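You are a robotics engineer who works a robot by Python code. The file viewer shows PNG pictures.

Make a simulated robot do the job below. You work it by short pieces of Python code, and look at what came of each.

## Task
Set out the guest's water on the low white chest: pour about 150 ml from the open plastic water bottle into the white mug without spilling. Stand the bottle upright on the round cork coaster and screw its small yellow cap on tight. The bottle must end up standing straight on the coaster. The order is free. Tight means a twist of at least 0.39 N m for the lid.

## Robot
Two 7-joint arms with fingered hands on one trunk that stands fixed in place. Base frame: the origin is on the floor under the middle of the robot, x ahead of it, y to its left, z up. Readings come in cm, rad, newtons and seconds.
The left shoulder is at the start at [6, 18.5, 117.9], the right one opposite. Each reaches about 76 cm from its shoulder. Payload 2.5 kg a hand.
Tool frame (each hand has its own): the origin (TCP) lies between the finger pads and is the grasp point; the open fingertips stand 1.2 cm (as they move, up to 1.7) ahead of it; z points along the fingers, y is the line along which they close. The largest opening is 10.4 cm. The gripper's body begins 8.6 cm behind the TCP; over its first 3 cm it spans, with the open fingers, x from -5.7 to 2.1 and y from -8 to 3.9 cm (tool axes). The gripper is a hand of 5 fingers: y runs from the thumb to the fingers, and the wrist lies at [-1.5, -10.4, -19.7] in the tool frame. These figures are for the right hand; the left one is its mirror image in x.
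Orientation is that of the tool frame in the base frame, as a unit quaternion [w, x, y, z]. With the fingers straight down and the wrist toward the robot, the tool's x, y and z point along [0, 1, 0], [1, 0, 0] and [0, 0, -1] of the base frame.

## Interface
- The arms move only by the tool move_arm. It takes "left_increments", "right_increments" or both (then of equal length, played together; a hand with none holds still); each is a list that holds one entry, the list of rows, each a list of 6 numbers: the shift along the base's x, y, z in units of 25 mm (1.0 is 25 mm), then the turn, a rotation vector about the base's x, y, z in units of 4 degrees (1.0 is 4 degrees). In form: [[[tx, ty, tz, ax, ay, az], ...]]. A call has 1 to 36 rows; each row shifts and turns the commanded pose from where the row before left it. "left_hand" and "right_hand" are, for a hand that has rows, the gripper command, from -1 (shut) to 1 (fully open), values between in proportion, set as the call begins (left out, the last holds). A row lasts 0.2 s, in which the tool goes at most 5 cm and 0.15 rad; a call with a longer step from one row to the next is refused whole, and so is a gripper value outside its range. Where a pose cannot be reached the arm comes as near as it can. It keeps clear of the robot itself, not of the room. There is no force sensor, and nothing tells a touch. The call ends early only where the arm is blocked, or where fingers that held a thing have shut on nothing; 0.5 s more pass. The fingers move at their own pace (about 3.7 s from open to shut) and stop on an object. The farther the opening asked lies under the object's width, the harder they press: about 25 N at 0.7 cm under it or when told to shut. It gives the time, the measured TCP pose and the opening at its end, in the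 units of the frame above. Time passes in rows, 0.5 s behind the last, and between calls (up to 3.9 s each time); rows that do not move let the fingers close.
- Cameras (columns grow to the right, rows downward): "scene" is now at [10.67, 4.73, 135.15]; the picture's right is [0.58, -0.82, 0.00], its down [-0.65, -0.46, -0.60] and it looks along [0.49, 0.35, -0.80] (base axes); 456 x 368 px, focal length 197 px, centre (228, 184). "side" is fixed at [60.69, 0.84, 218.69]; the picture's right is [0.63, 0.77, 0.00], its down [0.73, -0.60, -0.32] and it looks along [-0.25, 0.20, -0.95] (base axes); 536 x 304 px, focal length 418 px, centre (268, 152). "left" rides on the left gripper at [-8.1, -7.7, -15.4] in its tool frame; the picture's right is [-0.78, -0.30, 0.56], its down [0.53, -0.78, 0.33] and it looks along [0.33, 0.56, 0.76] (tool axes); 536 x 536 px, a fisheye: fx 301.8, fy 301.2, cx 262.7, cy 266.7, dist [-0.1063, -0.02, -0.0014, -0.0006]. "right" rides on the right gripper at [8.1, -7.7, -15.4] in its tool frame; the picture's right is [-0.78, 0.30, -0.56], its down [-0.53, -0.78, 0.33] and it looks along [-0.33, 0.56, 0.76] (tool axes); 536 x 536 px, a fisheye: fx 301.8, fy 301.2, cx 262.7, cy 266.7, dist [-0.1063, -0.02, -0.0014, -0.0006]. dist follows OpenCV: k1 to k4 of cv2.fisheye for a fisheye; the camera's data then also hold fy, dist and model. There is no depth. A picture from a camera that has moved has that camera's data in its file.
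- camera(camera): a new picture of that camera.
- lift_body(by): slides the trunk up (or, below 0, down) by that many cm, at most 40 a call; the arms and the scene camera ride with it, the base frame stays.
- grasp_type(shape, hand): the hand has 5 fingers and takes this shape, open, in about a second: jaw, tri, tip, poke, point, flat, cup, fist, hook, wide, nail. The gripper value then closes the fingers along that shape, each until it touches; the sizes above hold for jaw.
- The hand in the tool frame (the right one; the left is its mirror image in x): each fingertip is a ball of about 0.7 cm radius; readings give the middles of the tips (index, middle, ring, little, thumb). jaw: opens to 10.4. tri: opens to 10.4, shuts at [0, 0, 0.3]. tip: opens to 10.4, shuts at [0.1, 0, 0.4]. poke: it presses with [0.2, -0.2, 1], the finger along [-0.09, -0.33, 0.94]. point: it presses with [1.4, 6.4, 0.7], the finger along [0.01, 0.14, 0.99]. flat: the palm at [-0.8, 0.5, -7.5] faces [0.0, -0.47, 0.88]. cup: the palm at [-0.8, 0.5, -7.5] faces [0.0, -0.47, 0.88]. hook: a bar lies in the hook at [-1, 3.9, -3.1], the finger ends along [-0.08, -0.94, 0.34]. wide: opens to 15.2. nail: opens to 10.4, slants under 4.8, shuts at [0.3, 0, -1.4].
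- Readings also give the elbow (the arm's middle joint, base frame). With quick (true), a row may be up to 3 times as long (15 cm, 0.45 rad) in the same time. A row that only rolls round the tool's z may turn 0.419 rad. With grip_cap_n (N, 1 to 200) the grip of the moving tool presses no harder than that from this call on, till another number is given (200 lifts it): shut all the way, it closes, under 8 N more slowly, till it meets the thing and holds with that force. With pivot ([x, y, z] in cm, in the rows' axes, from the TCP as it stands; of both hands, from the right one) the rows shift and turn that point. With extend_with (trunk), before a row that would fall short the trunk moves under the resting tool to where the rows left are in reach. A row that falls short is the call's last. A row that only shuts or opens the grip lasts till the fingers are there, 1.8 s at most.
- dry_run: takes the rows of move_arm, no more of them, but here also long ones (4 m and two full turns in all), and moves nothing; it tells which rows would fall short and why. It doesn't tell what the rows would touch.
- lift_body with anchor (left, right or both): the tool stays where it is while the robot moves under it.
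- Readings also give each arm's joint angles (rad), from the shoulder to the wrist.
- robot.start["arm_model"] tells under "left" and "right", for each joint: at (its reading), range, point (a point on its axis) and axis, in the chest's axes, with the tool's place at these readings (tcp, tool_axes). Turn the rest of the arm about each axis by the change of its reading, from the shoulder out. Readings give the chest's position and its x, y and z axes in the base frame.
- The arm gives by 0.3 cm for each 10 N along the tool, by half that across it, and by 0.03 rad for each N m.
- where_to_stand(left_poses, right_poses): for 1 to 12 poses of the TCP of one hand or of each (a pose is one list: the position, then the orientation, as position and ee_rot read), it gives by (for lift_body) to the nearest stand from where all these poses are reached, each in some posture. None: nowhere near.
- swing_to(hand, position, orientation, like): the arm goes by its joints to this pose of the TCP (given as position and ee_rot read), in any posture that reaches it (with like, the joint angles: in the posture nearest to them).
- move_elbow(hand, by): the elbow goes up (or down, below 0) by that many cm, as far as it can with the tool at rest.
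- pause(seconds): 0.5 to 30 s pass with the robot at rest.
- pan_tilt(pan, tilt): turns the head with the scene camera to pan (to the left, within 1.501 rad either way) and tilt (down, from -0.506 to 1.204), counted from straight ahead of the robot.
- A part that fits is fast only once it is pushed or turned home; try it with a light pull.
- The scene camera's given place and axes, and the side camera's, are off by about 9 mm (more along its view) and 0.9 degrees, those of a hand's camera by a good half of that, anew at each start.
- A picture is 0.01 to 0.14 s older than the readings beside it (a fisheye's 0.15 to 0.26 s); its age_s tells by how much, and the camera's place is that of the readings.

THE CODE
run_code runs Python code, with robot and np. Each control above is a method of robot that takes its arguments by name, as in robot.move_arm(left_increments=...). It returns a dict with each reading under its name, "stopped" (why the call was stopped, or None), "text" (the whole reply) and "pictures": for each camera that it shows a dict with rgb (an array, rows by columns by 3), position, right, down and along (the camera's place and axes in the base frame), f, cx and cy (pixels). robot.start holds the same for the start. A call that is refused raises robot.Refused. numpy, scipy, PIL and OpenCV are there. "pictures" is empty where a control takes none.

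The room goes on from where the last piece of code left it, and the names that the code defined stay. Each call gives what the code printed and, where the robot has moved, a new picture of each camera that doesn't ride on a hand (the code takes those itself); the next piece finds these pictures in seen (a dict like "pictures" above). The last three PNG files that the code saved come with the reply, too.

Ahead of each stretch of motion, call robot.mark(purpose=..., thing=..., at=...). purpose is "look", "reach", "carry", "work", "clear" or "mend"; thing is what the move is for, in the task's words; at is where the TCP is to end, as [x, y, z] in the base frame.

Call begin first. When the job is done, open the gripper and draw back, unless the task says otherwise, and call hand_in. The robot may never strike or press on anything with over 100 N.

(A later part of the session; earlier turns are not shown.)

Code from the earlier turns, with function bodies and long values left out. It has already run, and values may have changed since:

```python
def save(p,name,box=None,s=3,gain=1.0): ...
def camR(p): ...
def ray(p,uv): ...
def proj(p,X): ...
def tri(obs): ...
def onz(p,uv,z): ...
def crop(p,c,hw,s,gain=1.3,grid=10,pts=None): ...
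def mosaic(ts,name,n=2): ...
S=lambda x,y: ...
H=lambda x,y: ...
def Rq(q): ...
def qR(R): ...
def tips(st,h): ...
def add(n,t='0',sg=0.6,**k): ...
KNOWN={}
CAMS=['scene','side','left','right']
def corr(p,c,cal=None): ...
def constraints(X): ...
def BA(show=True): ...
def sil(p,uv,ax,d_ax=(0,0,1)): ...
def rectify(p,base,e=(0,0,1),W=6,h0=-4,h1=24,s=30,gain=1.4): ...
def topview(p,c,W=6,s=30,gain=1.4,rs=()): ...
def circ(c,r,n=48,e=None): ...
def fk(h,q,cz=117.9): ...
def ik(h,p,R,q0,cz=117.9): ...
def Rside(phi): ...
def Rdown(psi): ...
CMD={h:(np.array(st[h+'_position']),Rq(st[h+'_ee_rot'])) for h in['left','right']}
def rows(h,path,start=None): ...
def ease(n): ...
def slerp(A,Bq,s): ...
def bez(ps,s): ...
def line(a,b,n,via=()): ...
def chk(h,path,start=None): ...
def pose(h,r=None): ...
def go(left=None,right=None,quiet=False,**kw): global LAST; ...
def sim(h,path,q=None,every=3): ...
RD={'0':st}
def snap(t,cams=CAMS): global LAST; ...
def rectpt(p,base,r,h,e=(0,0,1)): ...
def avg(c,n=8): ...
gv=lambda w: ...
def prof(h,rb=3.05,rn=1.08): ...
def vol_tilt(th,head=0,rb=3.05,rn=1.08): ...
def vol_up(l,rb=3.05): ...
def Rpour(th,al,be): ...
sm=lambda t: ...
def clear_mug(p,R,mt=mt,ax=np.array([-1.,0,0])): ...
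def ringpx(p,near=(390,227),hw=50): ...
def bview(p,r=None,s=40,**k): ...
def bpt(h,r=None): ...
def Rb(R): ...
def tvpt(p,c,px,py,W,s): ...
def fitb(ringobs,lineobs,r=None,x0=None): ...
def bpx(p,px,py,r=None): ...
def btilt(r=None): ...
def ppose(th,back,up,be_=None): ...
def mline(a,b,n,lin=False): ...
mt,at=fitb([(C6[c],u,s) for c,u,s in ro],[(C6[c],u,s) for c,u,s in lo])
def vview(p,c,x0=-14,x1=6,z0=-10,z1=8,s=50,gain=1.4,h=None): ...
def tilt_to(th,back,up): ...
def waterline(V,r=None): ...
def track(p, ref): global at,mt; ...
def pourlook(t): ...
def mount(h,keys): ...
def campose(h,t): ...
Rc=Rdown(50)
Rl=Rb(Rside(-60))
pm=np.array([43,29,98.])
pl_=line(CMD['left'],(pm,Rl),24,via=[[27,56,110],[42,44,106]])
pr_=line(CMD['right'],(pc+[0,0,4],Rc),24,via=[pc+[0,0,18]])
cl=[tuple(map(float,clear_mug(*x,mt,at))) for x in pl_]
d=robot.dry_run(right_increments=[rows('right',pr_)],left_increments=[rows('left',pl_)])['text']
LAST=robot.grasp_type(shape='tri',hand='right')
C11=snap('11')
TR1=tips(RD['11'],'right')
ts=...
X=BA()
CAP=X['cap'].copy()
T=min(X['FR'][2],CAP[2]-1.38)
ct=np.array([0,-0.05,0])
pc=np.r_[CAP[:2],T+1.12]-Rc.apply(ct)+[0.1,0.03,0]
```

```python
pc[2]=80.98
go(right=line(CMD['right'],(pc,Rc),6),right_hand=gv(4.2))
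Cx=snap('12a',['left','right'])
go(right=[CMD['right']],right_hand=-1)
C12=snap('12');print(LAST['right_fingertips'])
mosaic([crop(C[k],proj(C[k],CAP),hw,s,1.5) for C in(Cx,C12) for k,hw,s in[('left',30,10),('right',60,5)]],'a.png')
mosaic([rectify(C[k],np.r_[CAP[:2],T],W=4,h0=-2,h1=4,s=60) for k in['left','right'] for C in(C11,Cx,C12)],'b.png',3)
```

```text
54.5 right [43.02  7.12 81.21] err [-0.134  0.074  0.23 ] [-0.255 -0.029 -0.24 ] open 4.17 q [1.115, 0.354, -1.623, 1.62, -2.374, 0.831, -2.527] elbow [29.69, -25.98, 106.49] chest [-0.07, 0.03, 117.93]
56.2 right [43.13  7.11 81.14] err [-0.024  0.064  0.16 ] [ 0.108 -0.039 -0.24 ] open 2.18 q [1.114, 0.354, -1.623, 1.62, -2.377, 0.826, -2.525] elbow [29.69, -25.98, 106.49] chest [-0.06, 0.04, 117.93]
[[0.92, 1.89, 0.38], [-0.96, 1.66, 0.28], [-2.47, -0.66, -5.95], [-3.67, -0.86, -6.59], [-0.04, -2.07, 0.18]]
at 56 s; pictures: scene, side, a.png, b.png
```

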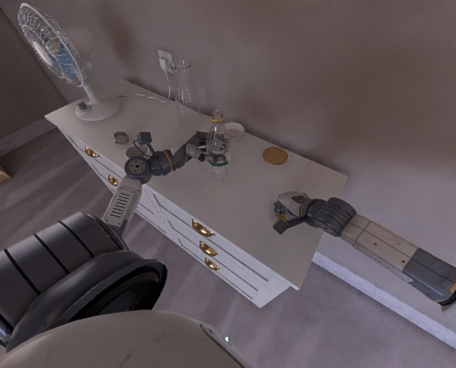

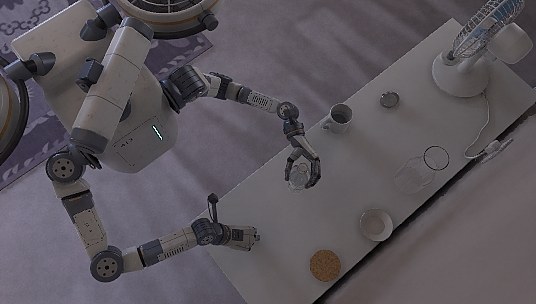

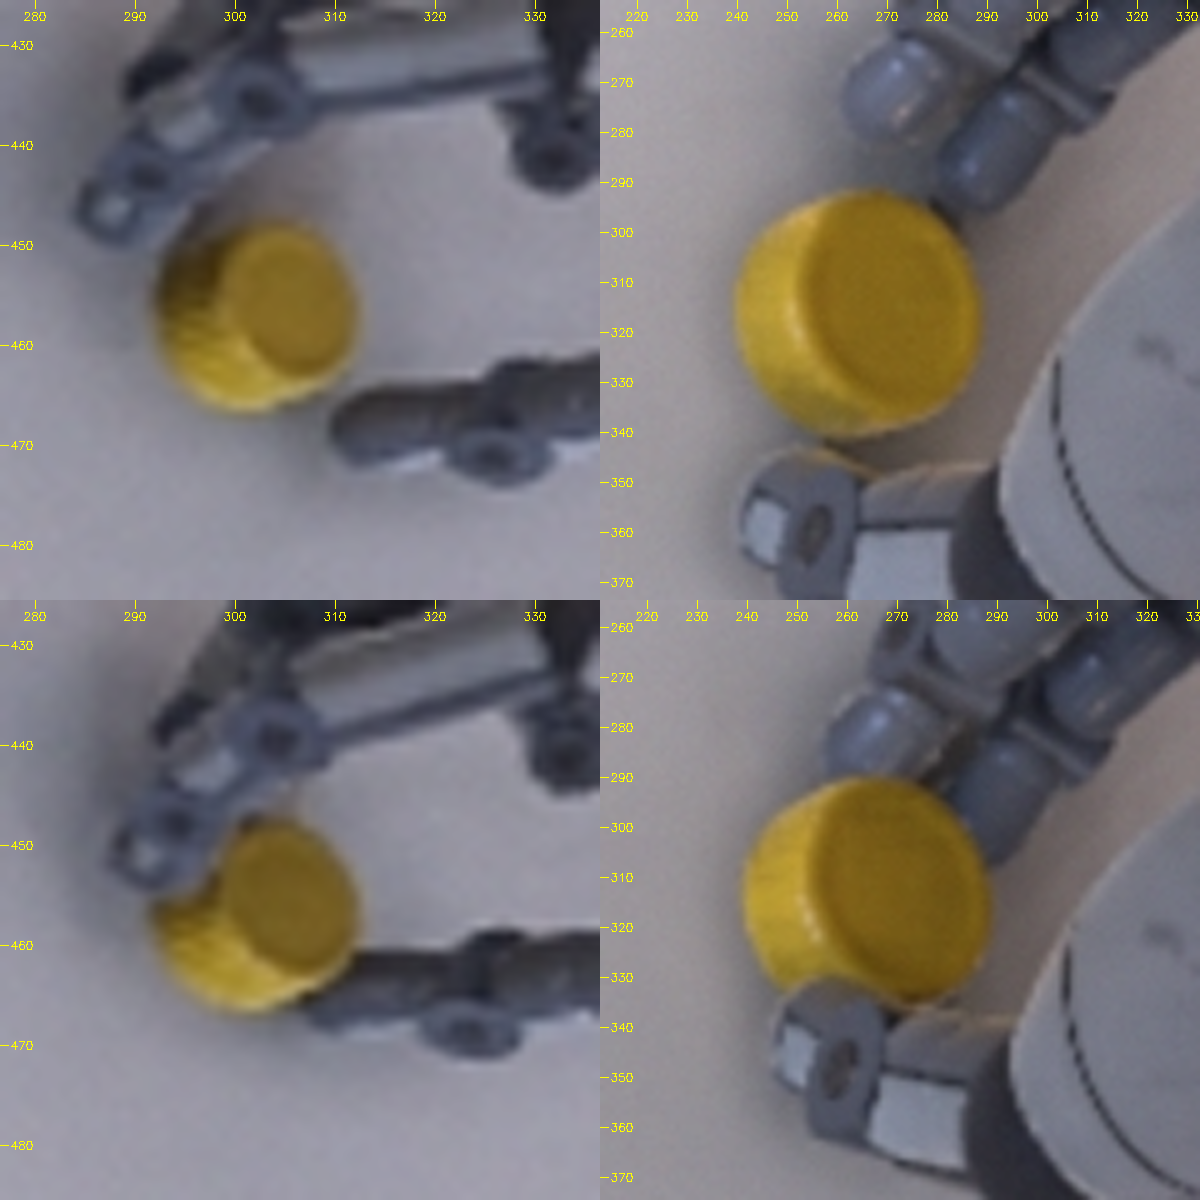

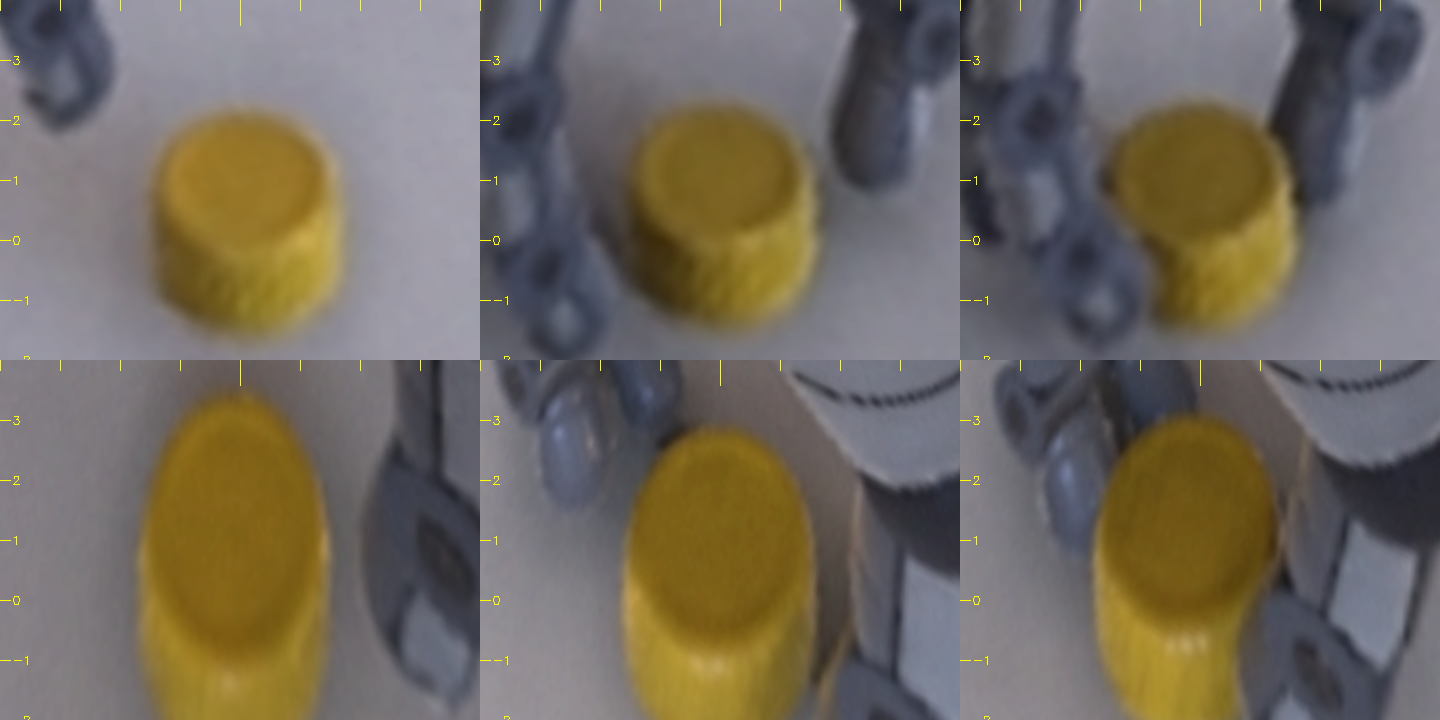

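```python
SP=np.array([36.5,2.5]);T=79.85;HB=21.35
Rl=Rb(Rside(-72));pL=np.r_[SP,T+HB+0.7]-Rl.apply(mt)
Rr=Rdown(57);pR=np.r_[SP,105.2]
n=24
pl_=[(bez([pm,pm+[0,-6,-3],pL+[1.5,10,1],pL],s),slerp(CMD['left'][1],Rl,s)) for s in sm((np.arange(1,n+1)-5)/(n-5))]
pr_=[(bez([pc,pc+[0,0,12],pR+[3,1,2],pR],s),slerp(Rc,Rr,s)) for s in sm(np.arange(1,n+1)/15)]
for a,b in list(zip(pl_,pr_))[::2]: print(np.round(a[0]+a[1].apply(mt),1),np.round(b[0],1))
chk('left',pl_);chk('right',pr_)
d=robot.dry_run(right_increments=[rows('right',pr_)],left_increments=[rows('left',pl_)])['text'];print(d)
assert 'every row is in reach' in d
robot.mark(purpose='carry',thing='small yellow cap',at=[*SP.tolist(),101.2])
go(left=pl_,right=pr_)
C13=snap('13');print(ringpx(C13['left'],(373,209),32),LAST['right_fingertips'])
save(C13['right'],'a.png',None,2,1.3)
mosaic([bview(C13[c],h0=-4,h1=28) for c in['left','scene','right']],'b.png',3)
```

```text
[ 42.   30.2 109.2] [43.2  7.  81.4]
[ 42.   30.2 109.2] [43.   6.9 84.8]
[ 42.   30.2 109.2] [42.5  6.4 90.4]
[ 42.   29.6 108.9] [41.3  5.4 96.9]
[ 41.9  27.9 108.2] [ 39.7   4.2 102.1]
[ 41.4  25.1 107.1] [ 38.1   3.2 104.9]
[ 40.6  21.2 105.8] [ 36.9   2.7 105.4]
[ 39.5  16.7 104.5] [ 36.5   2.5 105.2]
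[ 38.4  12.  103.4] [ 36.5   2.5 105.2]
[ 37.4   7.7 102.6] [ 36.5   2.5 105.2]
[ 36.8   4.5 102.1] [ 36.5   2.5 105.2]
[ 36.5   2.7 101.9] [ 36.5   2.5 105.2]
left 24 max step cm 2.528029456017279 rad 0.016519430680780232
right 24 max step cm 3.302990707552622 rad 0.01219920505319881
every row is in reach
left fingertips at the last pose, as now bent (base frame): [[39.9, 1.5, 91.4], [40.0, 1.7, 89.8], [40.0, 2.5, 88.3], [40.6, 4.2, 87.2], [34.1, -0.2, 90.9]]
right fingertips at the last pose, as now bent (base frame): [[36.6, 4.5, 104.8], [38.1, 3.4, 104.9], [38.1, 0.5, 111.2], [39.0, -0.1, 111.8], [35.2, 0.7, 105.0]]
61.5 left [37.08  1.04 90.76] err [-0.155 -0.1    0.082] [ 0.415  0.122 -0.13 ] open 4.17 q [-0.454, 0.225, -0.218, 2.089, 1.307, -0.328, 0.195] elbow [-3.74, 24.12, 93.24] chest [0.01, 0.01, 117.74]
61.5 right [ 36.36   2.46 105.15] err [-0.14 -0.04 -0.05] [-0.22   0.065  0.117] open 2.08 q [1.588, 0.606, -1.304, 2.129, -1.747, 1.244, -2.578] elbow [29.11, -32.46, 118.82] chest [0.01, 0.01, 117.74]
[370.222 205.785 402.16 ] [[0.88, 1.71, 0.42], [-0.9, 1.67, 0.47], [-2.44, -0.38, -6.51], [-3.7, -0.44, -7.1], [-0.08, -2.1, 0.14]]
at 61 s; pictures: scene, side, a.png, b.png
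```

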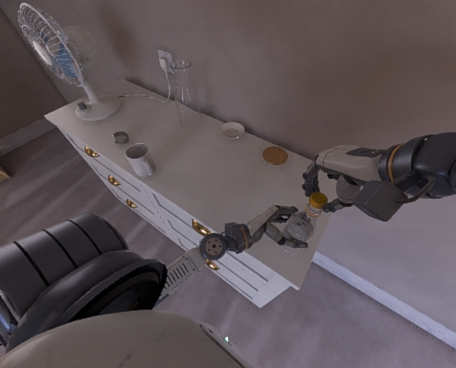

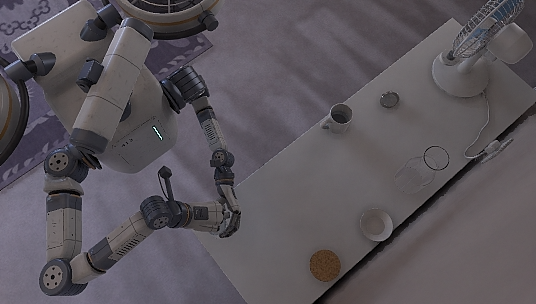

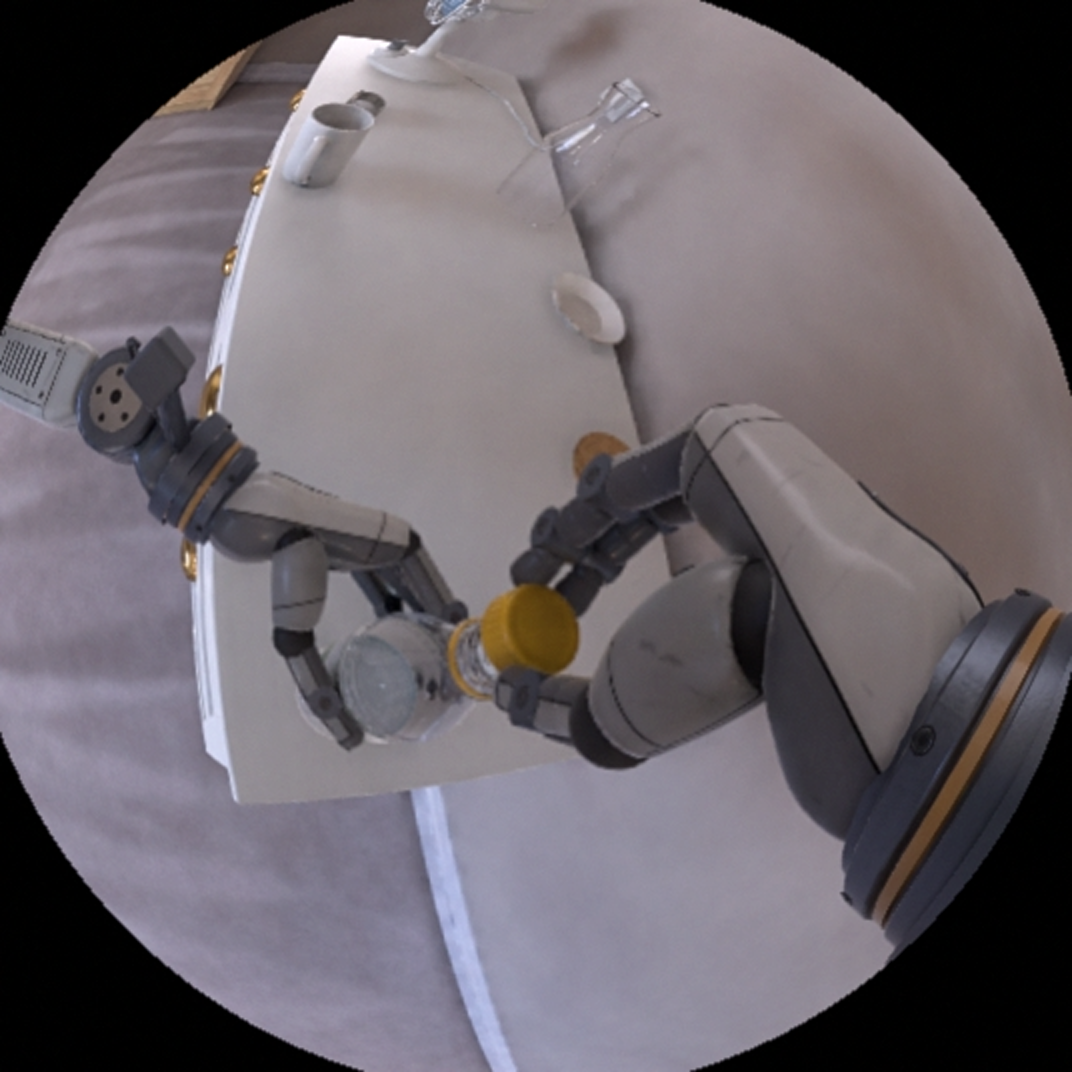

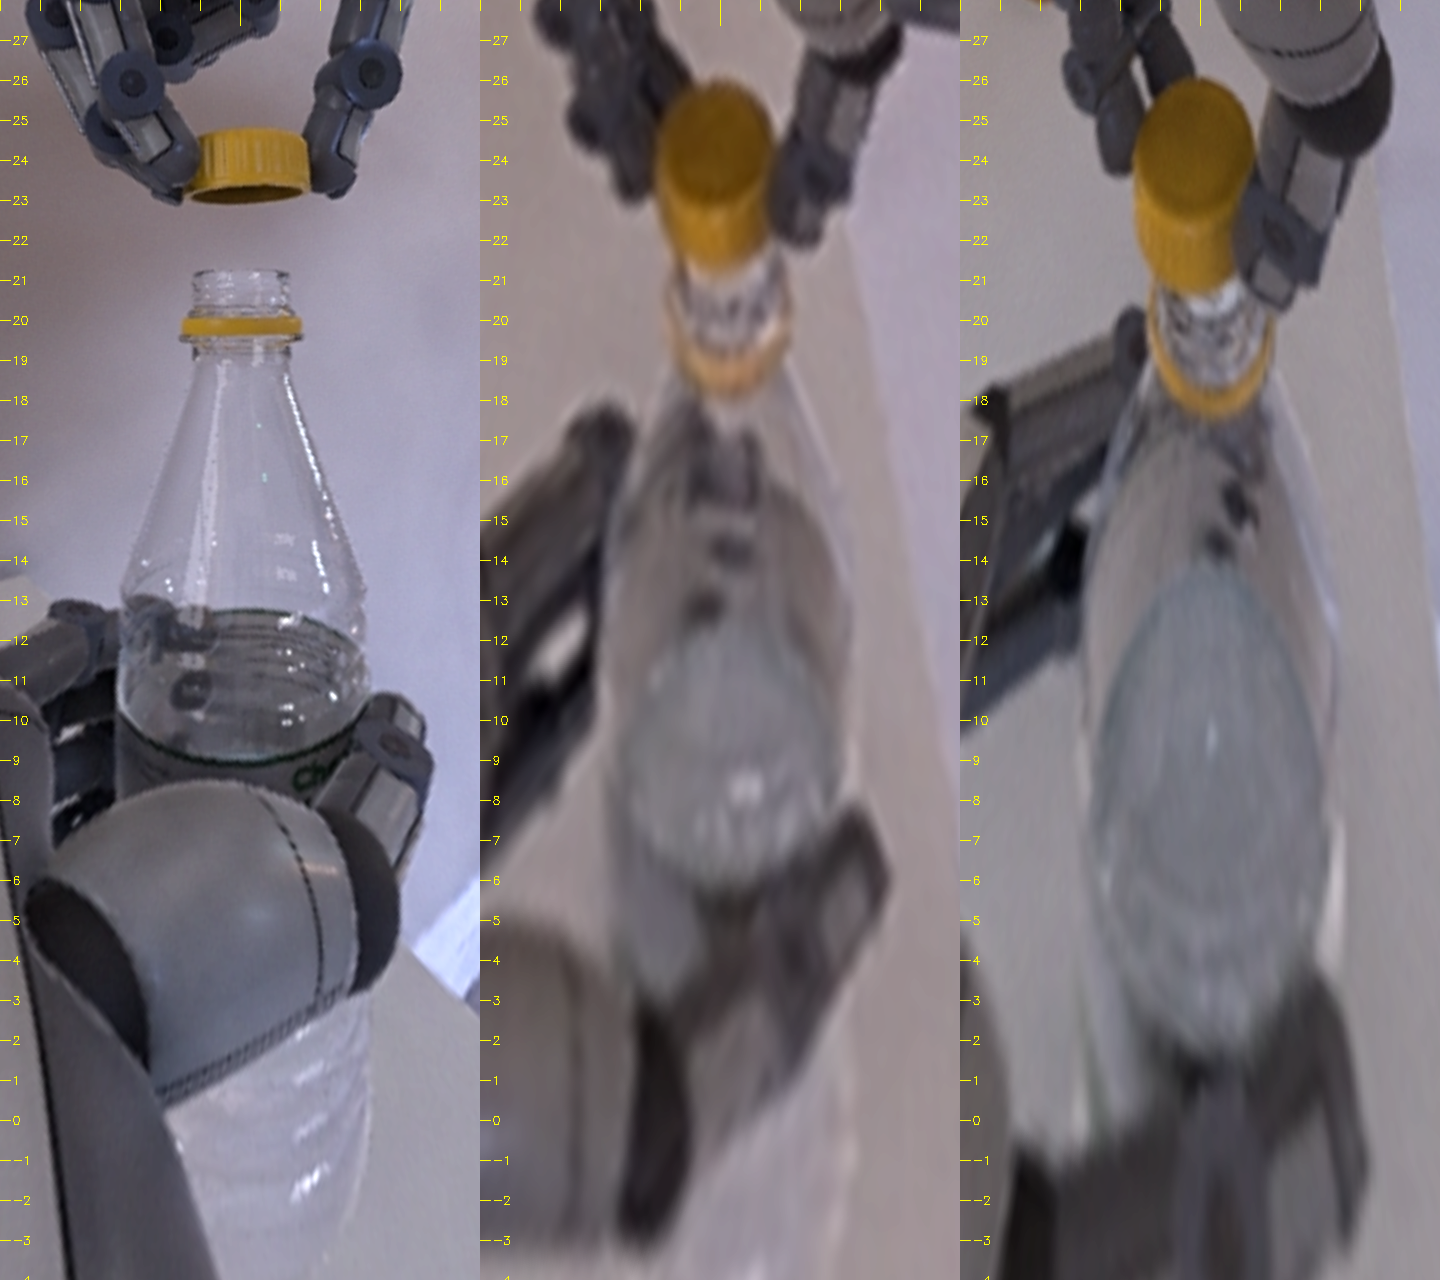

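```python
def nvec(p,c):
    n=np.cross(np.array(c)-p['position'],[0,0,1]);return n/np.linalg.norm(n)
def lat(C,c,**k):
    A=np.array([nvec(C[a],c)[:2] for a in k]);return np.r_[np.linalg.lstsq(A,np.array(list(k.values())),rcond=None)[0],0]
off=lat(C13,bpt(21),left=0.19,right=-0.38,scene=-0.3);print(off,btilt())
L=(CMD['left'][0]+[0,0,-0.8],CMD['left'][1]);Rt=(CMD['right'][0]-off+[0,0,-2.0],CMD['right'][1])
go(left=line(CMD['left'],L,5),right=line(CMD['right'],Rt,6))
C14=snap('14')
def capview(C,c,name='b.png',cams=('left','scene','right')):
    ts=[rectify(C[k],c,W=4,h0=-4,h1=5,s=65,gain=1.5) for k in cams]
    if name: mosaic(ts,name,3)
    return ts
MO=bpt(21.2);print(MO,LAST['left_fingertips'],LAST['right_fingertips']);capview(C14,MO)
mosaic([rectify(C14[c],np.r_[MO[:2],T],h0=-4,h1=26,s=40) for c in['left','scene','right']],'a.png',3)
```

```text
[-0.645  0.302  0.   ] (np.float64(0.4321054752093854), np.float64(-73.71603386873922))
63.0 left [37.18  1.13 90.12] err [-0.055 -0.01   0.242] [ 0.189  0.086 -0.135] open 4.17 q [-0.445, 0.25, -0.237, 2.056, 1.396, -0.297, 0.117] elbow [-3.9, 24.88, 93.16] chest [0.01, 0.02, 117.74]
63.0 right [ 36.95   2.06 103.42] err [-0.195 -0.138  0.22 ] [-0.22   0.065  0.117] open 2.07 q [1.543, 0.625, -1.332, 2.126, -1.791, 1.21, -2.606] elbow [29.24, -32.44, 117.5] chest [0.01, 0.02, 117.74]
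[ 36.465   2.455 101.347] [[-0.45, 2.74, 0.44], [1.14, 2.81, 0.5], [2.84, 3.03, 0.04], [4.26, 4.01, -1.26], [-0.44, -3.38, 0.23]] [[0.88, 1.71, 0.42], [-0.9, 1.67, 0.47], [-2.44, -0.38, -6.51], [-3.7, -0.44, -7.1], [0.04, -2.1, 0.36]]
at 63 s; pictures: scene, side, b.png, a.png
```

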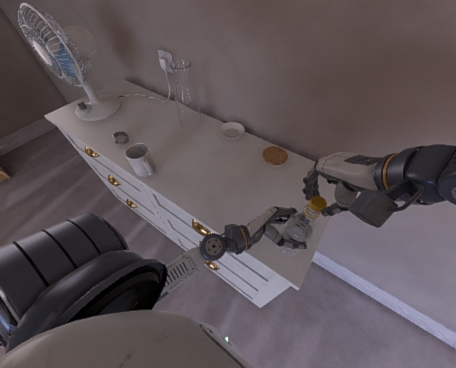

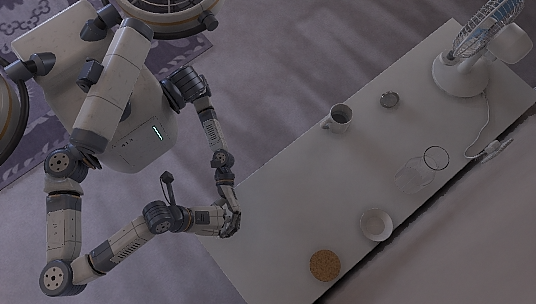

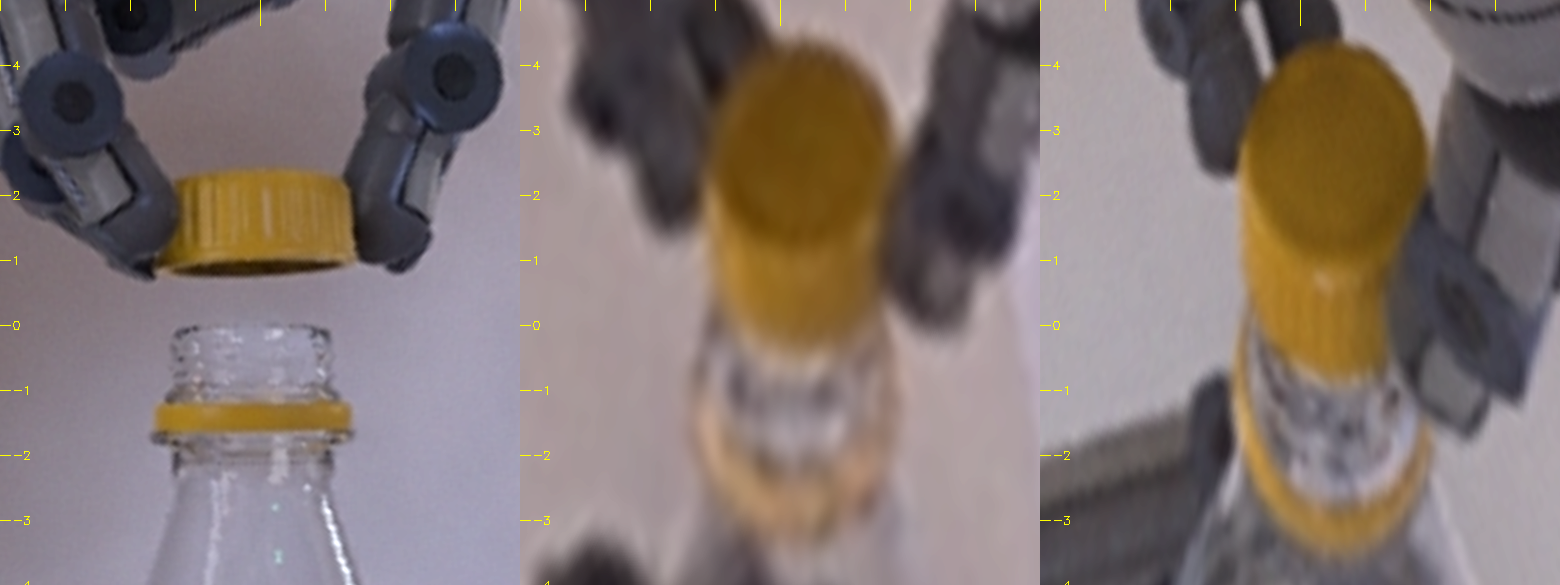

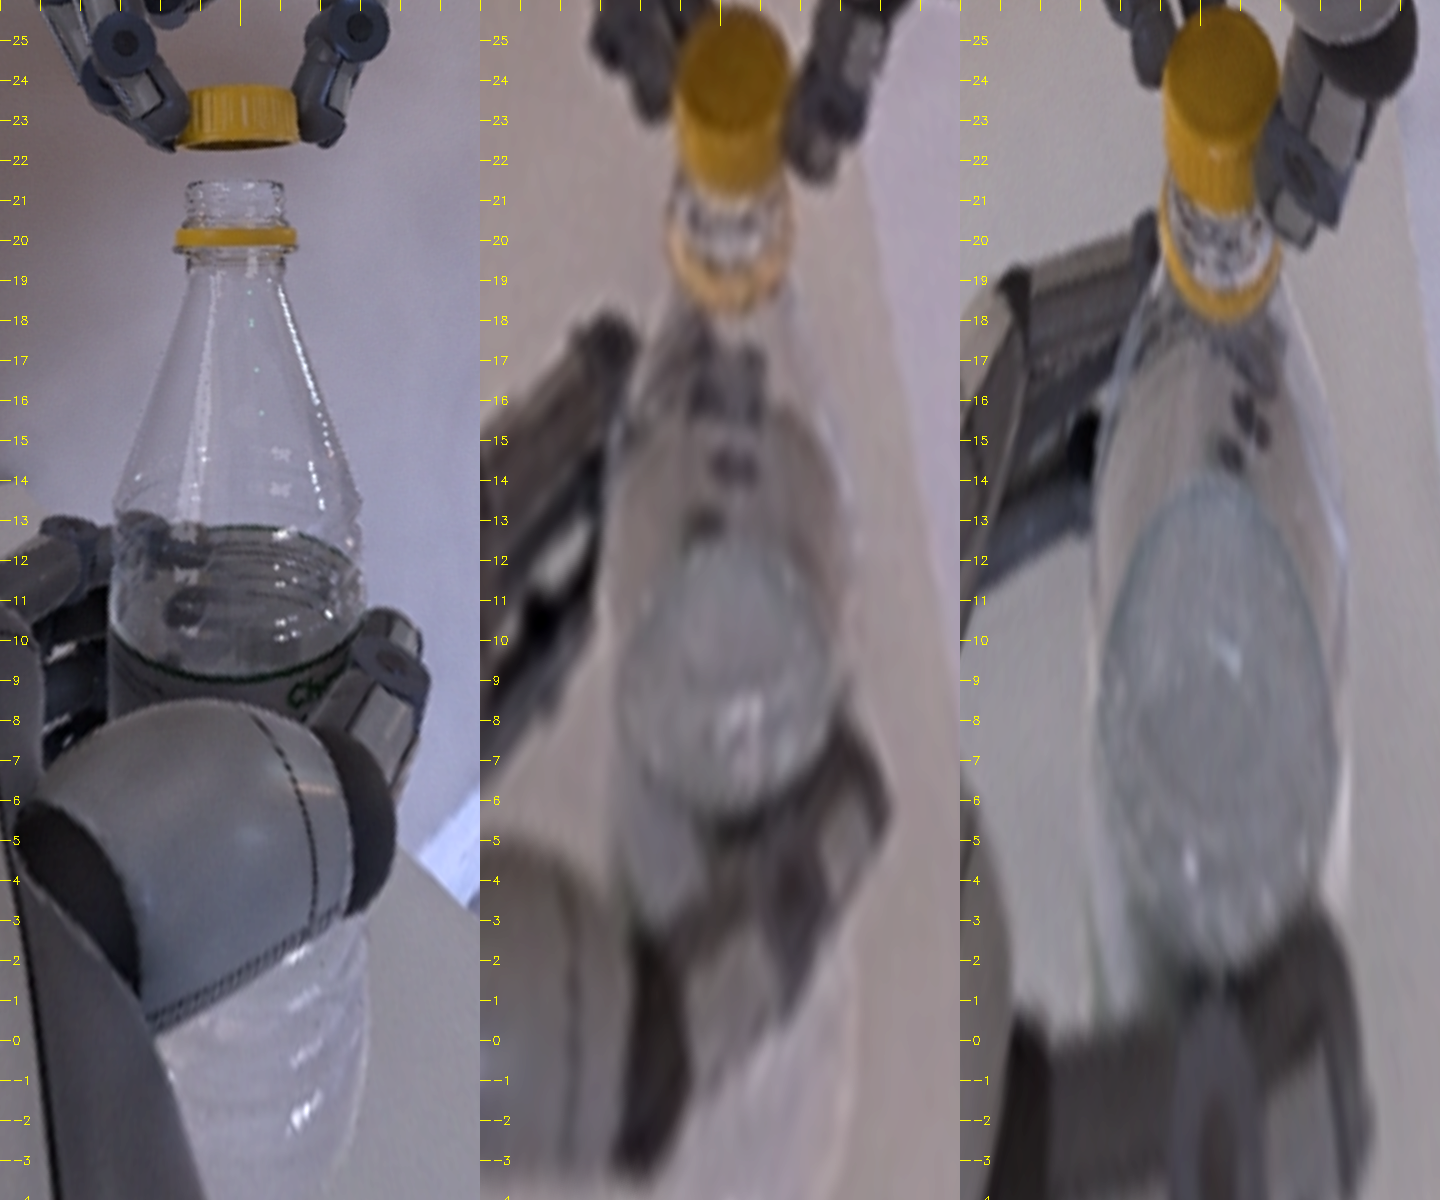

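```python
off=lat(C14,MO,left=0.08,right=0.0,scene=0.03);print(off,ringpx(C13['left'],(370,206),28),ringpx(C14['left'],(370,206),28))
L=(CMD['left'][0]+[0,0,-0.28],CMD['left'][1]);Rt=(CMD['right'][0]-off+[0,0,-1.85],CMD['right'][1])
go(left=line(CMD['left'],L,2),right=line(CMD['right'],Rt,8,via=[CMD['right'][0]-off*1.5+[0,0,-.8]]))
C15=snap('15');print(LAST['left_fingertips'],LAST['right_fingertips']);capview(C15,MO)
```

```text
[-0.096 -0.024  0.   ] [369.794 205.305 394.083] [370.466 204.784 389.769]
64.8 left [37.19  1.13 89.9 ] err [-0.045 -0.01   0.302] [ 0.189  0.086 -0.135] open 4.12 q [-0.443, 0.253, -0.237, 2.051, 1.407, -0.293, 0.108] elbow [-3.3, 25.05, 93.45] chest [-0.07, -0.11, 117.94]
64.8 right [ 37.06   2.29 101.71] err [-0.181  0.068  0.36 ] [ 0.264 -0.317  0.37 ] open 2.04 q [1.504, 0.625, -1.358, 2.135, -1.85, 1.18, -2.597] elbow [29.16, -32.53, 116.64] chest [-0.07, -0.11, 117.94]
[[-0.66, 2.78, 0.45], [0.92, 2.78, 0.6], [2.84, 3.03, 0.04], [4.26, 4.01, -1.26], [-0.32, -3.28, 0.33]] [[0.88, 1.71, 0.42], [-0.9, 1.67, 0.47], [-2.44, -0.38, -6.51], [-3.7, -0.44, -7.1], [0.01, -2.14, 0.31]]
at 65 s; pictures: scene, side, b.png
```

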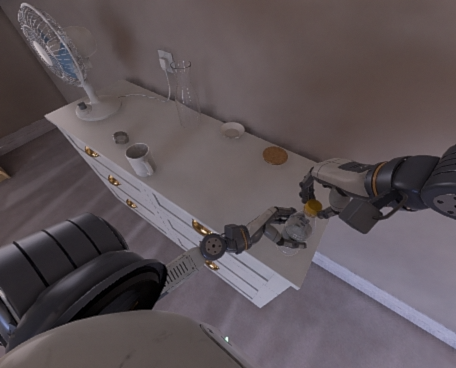

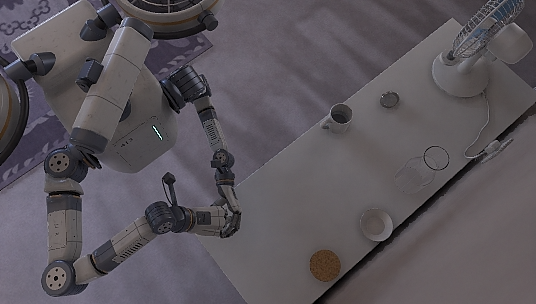

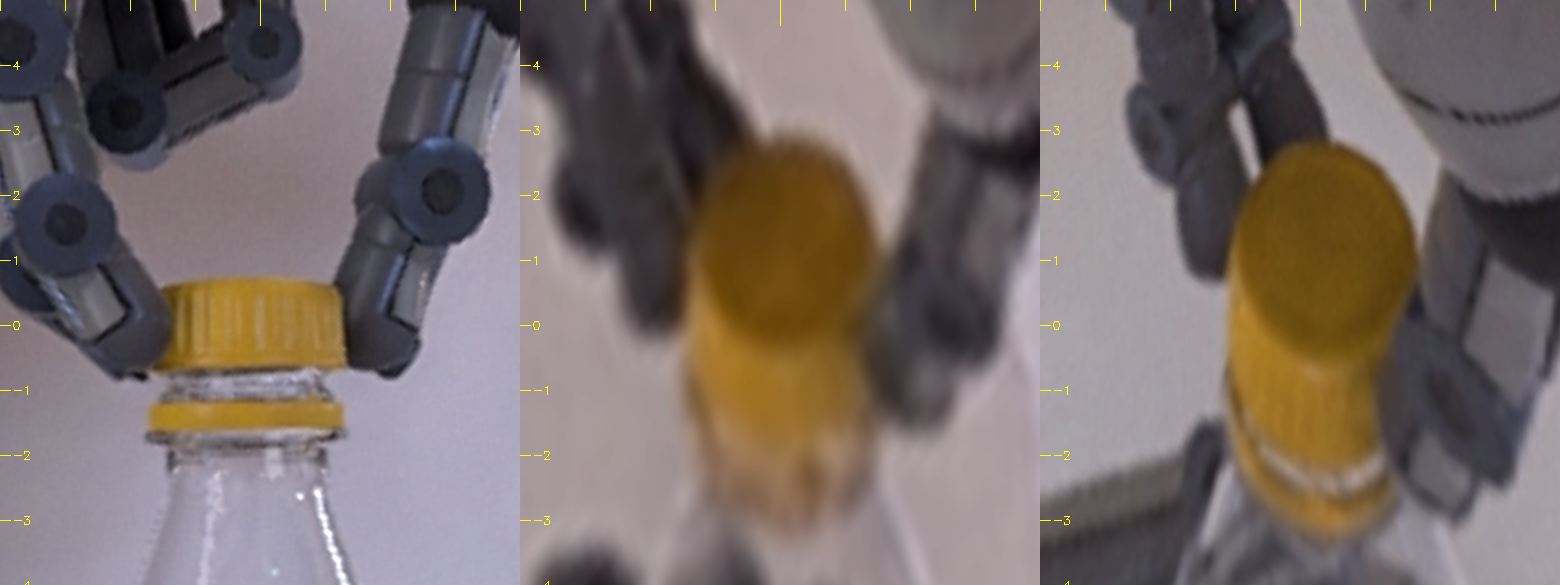

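```python
ct=np.array([0,-0.12,0]);p,R=pose('right');AX=(p+R.apply(ct))[:2]+[0.12,0.0];z0=CMD['right'][0][2];print(AX,z0)
def tw(psi,z): 
    R=Rdown(psi);return (np.r_[AX,z]-R.apply(ct),R)
zt=lambda psi:z0-0.03-0.32*(57-psi)/360
robot.mark(purpose='work',thing='screw the small yellow cap on',at=tw(-260,zt(-260))[0].tolist())
def turnlook(t):
    C=snap(t);print(LAST['left_fingertips'],LAST['right_fingertips'],'left rot err',np.degrees((pose('left')[1]*CMD['left'][1].inv()).as_rotvec()))
    ts=capview(C,MO,None,('left','right'));ts.append(rectify(C['left'],MO,W=4,h0=-16,h1=-7,s=65,gain=1.7));return ts
t0=turnlook('15b')
go(right=[tw(s,zt(s)) for s in np.linspace(57,-43,14)[1:]])
t1=turnlook('16');mosaic(t0+t1,'b.png',3)
```

```text
[37.115  2.189] 101.35000000000001
[[-0.66, 2.78, 0.45], [0.92, 2.78, 0.6], [2.84, 3.03, 0.04], [4.26, 4.01, -1.26], [-0.32, -3.28, 0.33]] [[0.88, 1.71, 0.42], [-0.9, 1.67, 0.47], [-2.44, -0.38, -6.51], [-3.7, -0.44, -7.1], [0.01, -2.14, 0.31]] left rot err [ 0.189  0.086 -0.135]
67.9 right [ 36.9    2.12 101.6 ] err [-0.303  0.013  0.369] [ 0.046 -0.105  0.39 ] open 2.02 q [1.908, 0.024, -1.724, 1.862, -1.658, 1.873, -0.632] elbow [31.55, -16.92, 126.6] chest [-0.09, -0.02, 117.84]
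[[-0.45, 2.79, 0.38], [1.05, 2.83, 0.51], [2.84, 3.03, 0.04], [4.26, 4.01, -1.26], [-0.32, -3.28, 0.33]] [[0.88, 1.71, 0.42], [-0.92, 1.61, 0.33], [-2.44, -0.38, -6.51], [-3.7, -0.44, -7.1], [-0.12, -2.14, 0.25]] left rot err [ 0.312  0.004 -0.273]
at 68 s; pictures: scene, side, b.png
```

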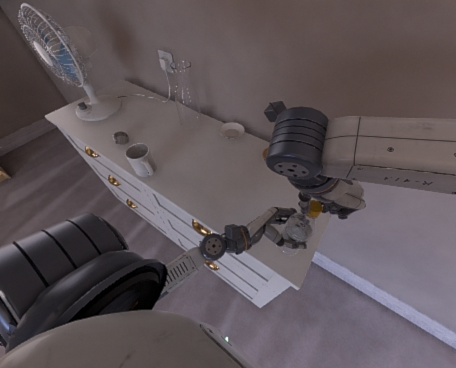

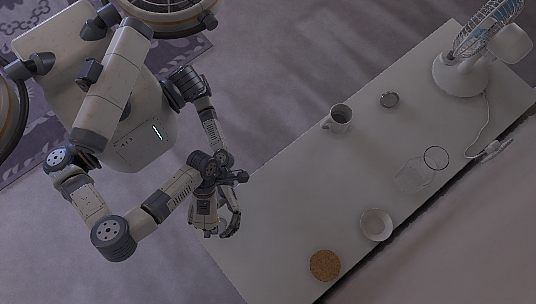

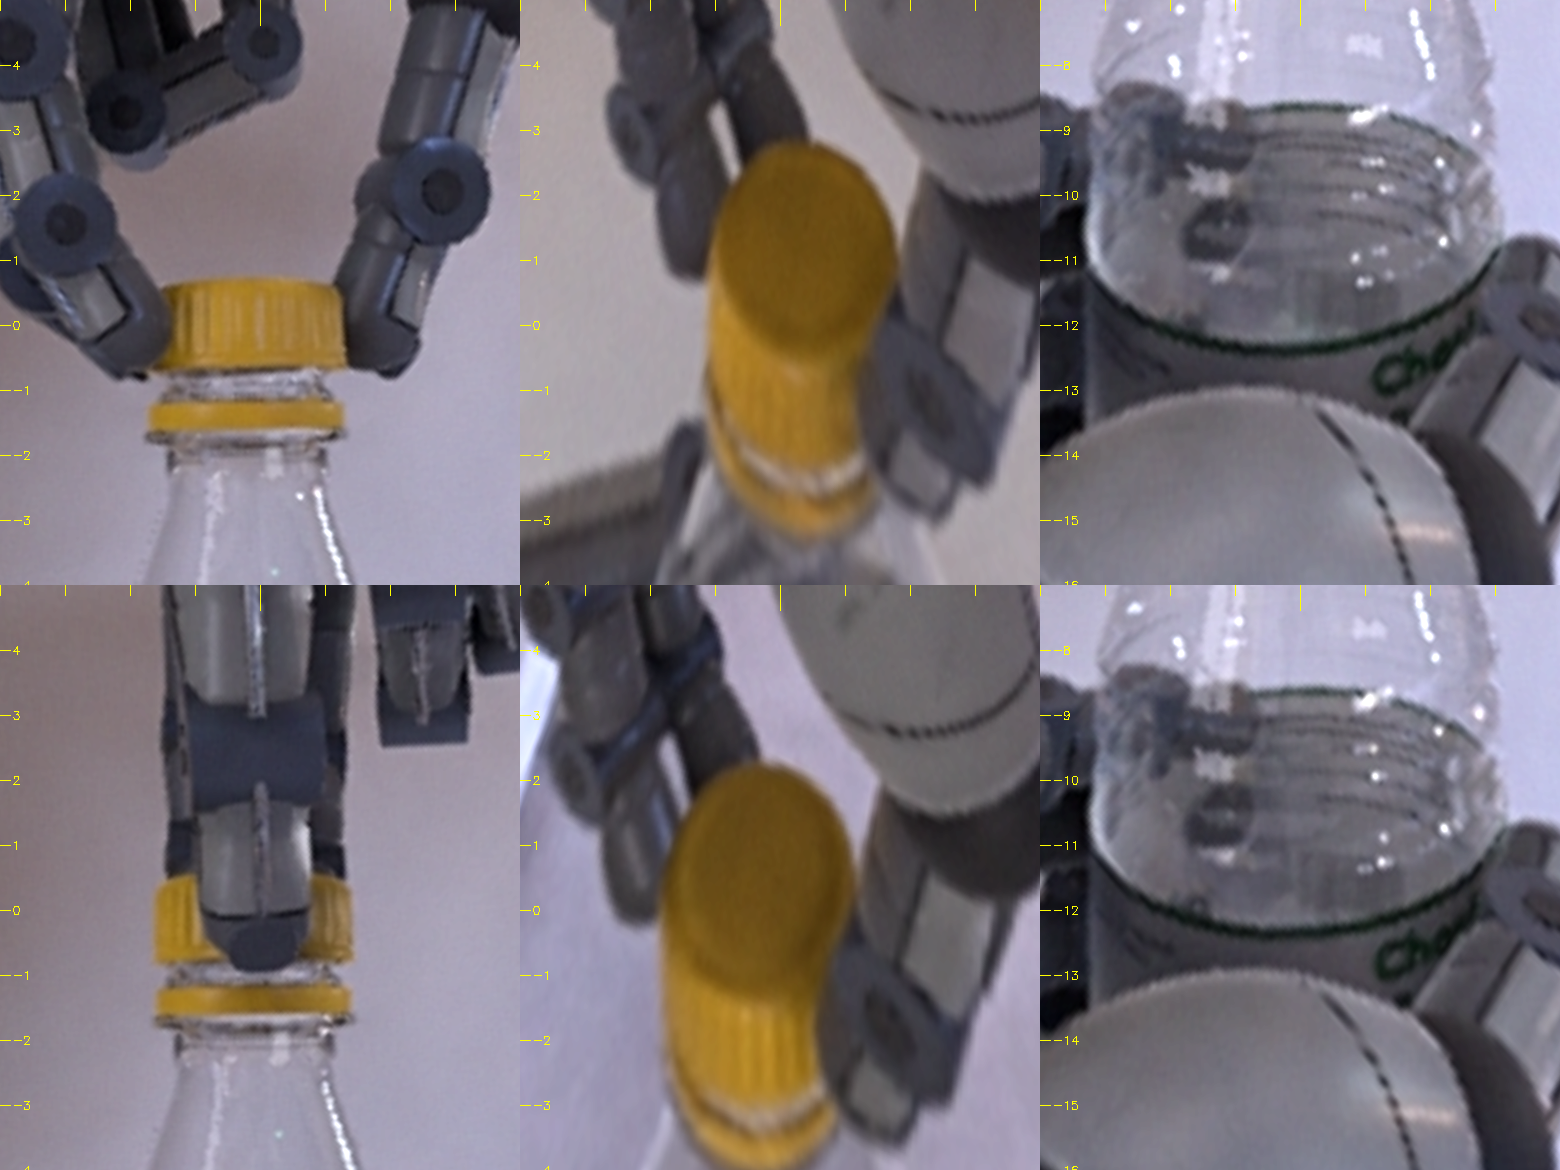

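```python
go(right=[tw(s,zt(s)) for s in np.linspace(-43,-183,19)[1:]])
t2=turnlook('17');mosaic(t1+t2,'b.png',3)
```

```text
72.0 right [ 36.77   2.27 101.35] err [-0.225  0.075  0.243] [ 0.008  0.324 -0.079] open 2.06 q [1.765, 0.059, -1.77, 1.127, -0.73, 1.787, 1.131] elbow [32.67, -18.17, 122.8] chest [-0.1, 0.11, 117.91]
[[-0.45, 2.79, 0.38], [1.05, 2.83, 0.51], [2.84, 3.03, 0.04], [4.26, 4.01, -1.26], [-0.32, -3.28, 0.33]] [[0.96, 1.56, 0.24], [-0.98, 1.62, 0.34], [-2.44, -0.38, -6.51], [-3.7, -0.44, -7.1], [-0.12, -2.14, 0.25]] left rot err [ 0.236  0.167 -0.307]
at 72 s; pictures: scene, side, b.png
```

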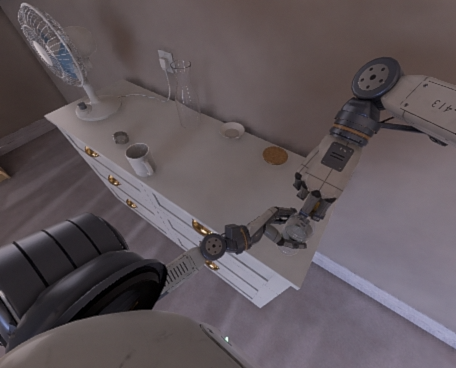

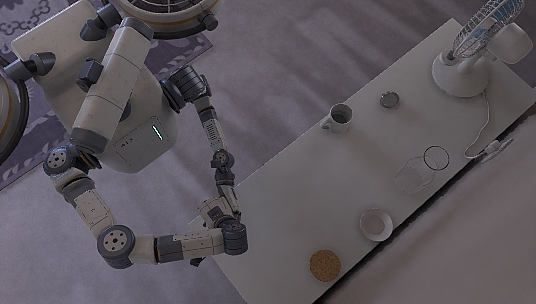

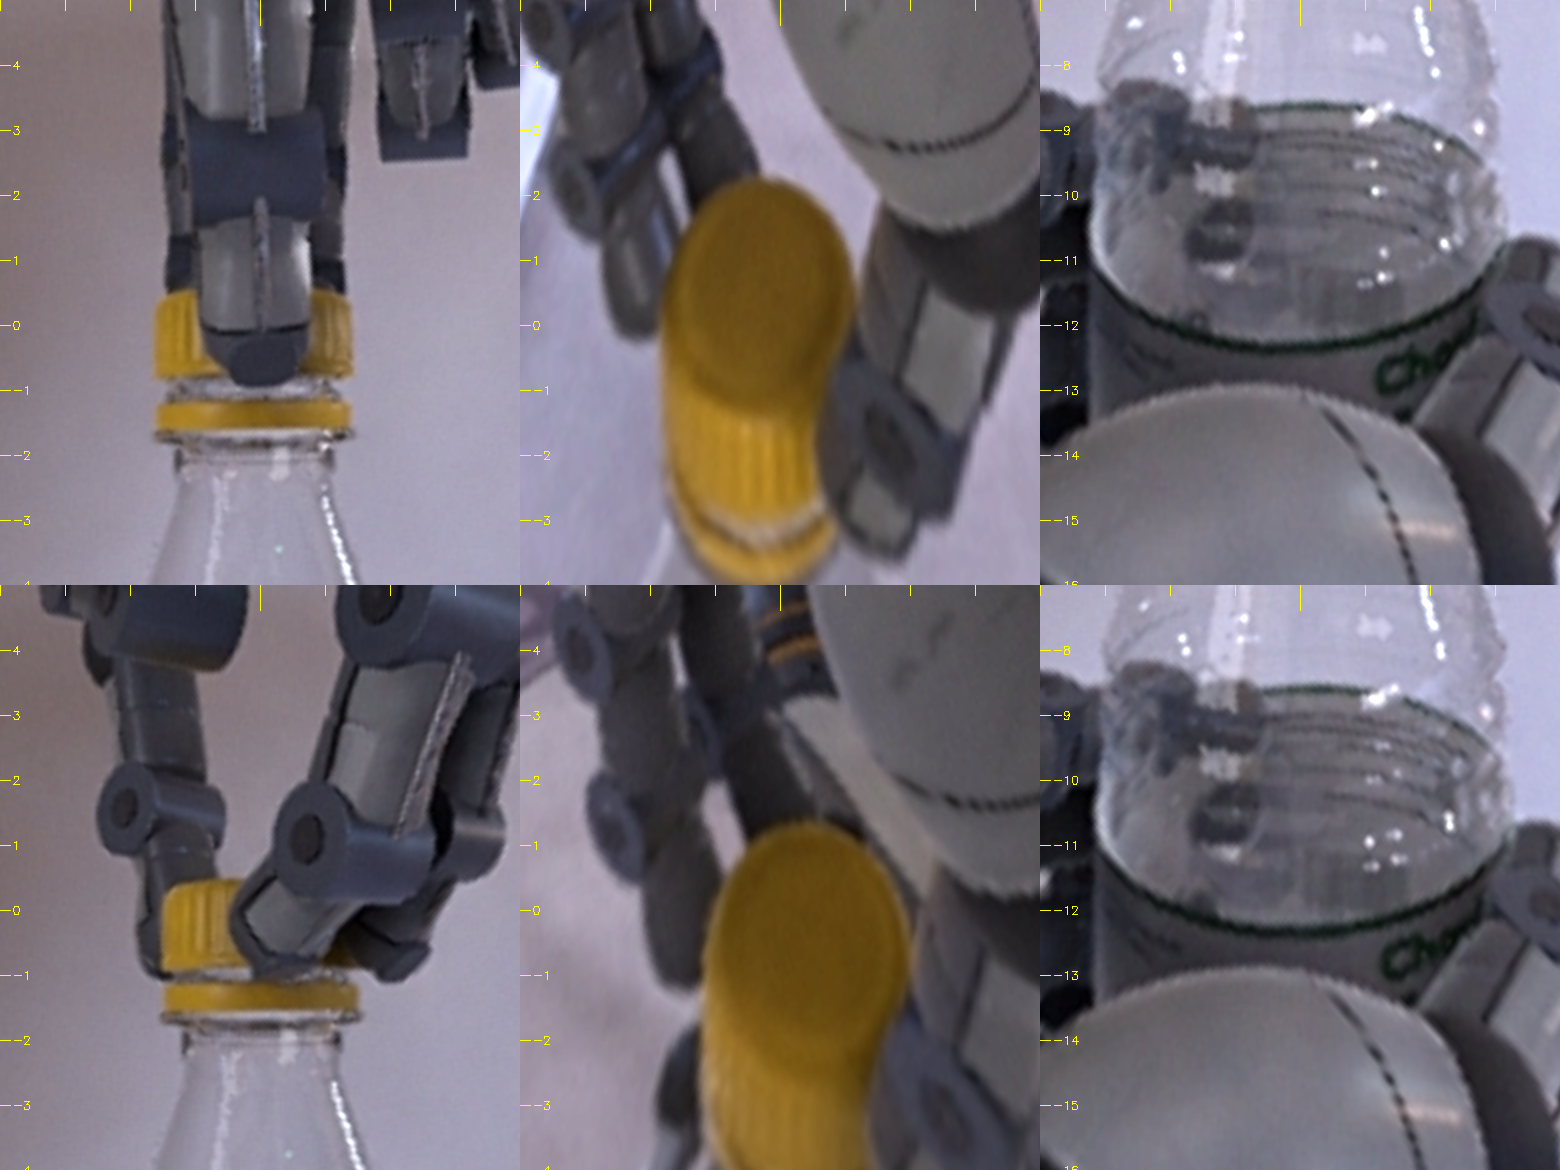

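```python
zt=lambda psi:z0-0.03-0.35*(57-psi)/360
pa=[tw(s,zt(s)) for s in np.arange(-190,-350,-7.)]
print(robot.dry_run(right_increments=[rows('right',pa)])['text'][:400])
go(right=[tw(s,zt(s)) for s in np.linspace(-183,-267,13)[1:]])
t3=turnlook('18');mosaic(t2+t3,'b.png',3)
```

```text
right hand would fall short: row 18, 19, 20, 21, 22, 23 (row 18: joint 3, 7 at its end (1 is at the shoulder); short by 0.1 cm and 0.122 rad; another posture of the arm reaches the last pose; with extend_with the robot looks for a place from which the rows are in reach)
right fingertips at the last pose, as now bent (base frame): [[38.3, 3.6, 100.5], [38.9, 1.7, 100.5], [37.4, -0.3, 107.3], [37.6,
74.9 right [ 36.78   2.37 100.91] err [-0.329  0.061 -0.095] [0.344 0.009 0.322] open 1.63 q [2.026, 0.534, -2.023, 1.869, -0.845, 0.709, 2.477] elbow [27.99, -30.66, 127.85] chest [-0.0, -0.0, 117.94]
[[-0.58, 2.45, 0.13], [1.05, 1.93, 0.28], [2.72, 2.34, -0.25], [4.24, 4.06, -1.21], [-0.37, -2.49, 0.21]] [[0.69, 0.6, -0.07], [-0.95, 0.39, -0.2], [-2.44, -0.38, -6.51], [-3.7, -0.44, -7.1], [1.51, 0.23, -0.47]] left rot err [ 0.622  0.312 -0.583]
at 75 s; pictures: scene, side, b.png
```

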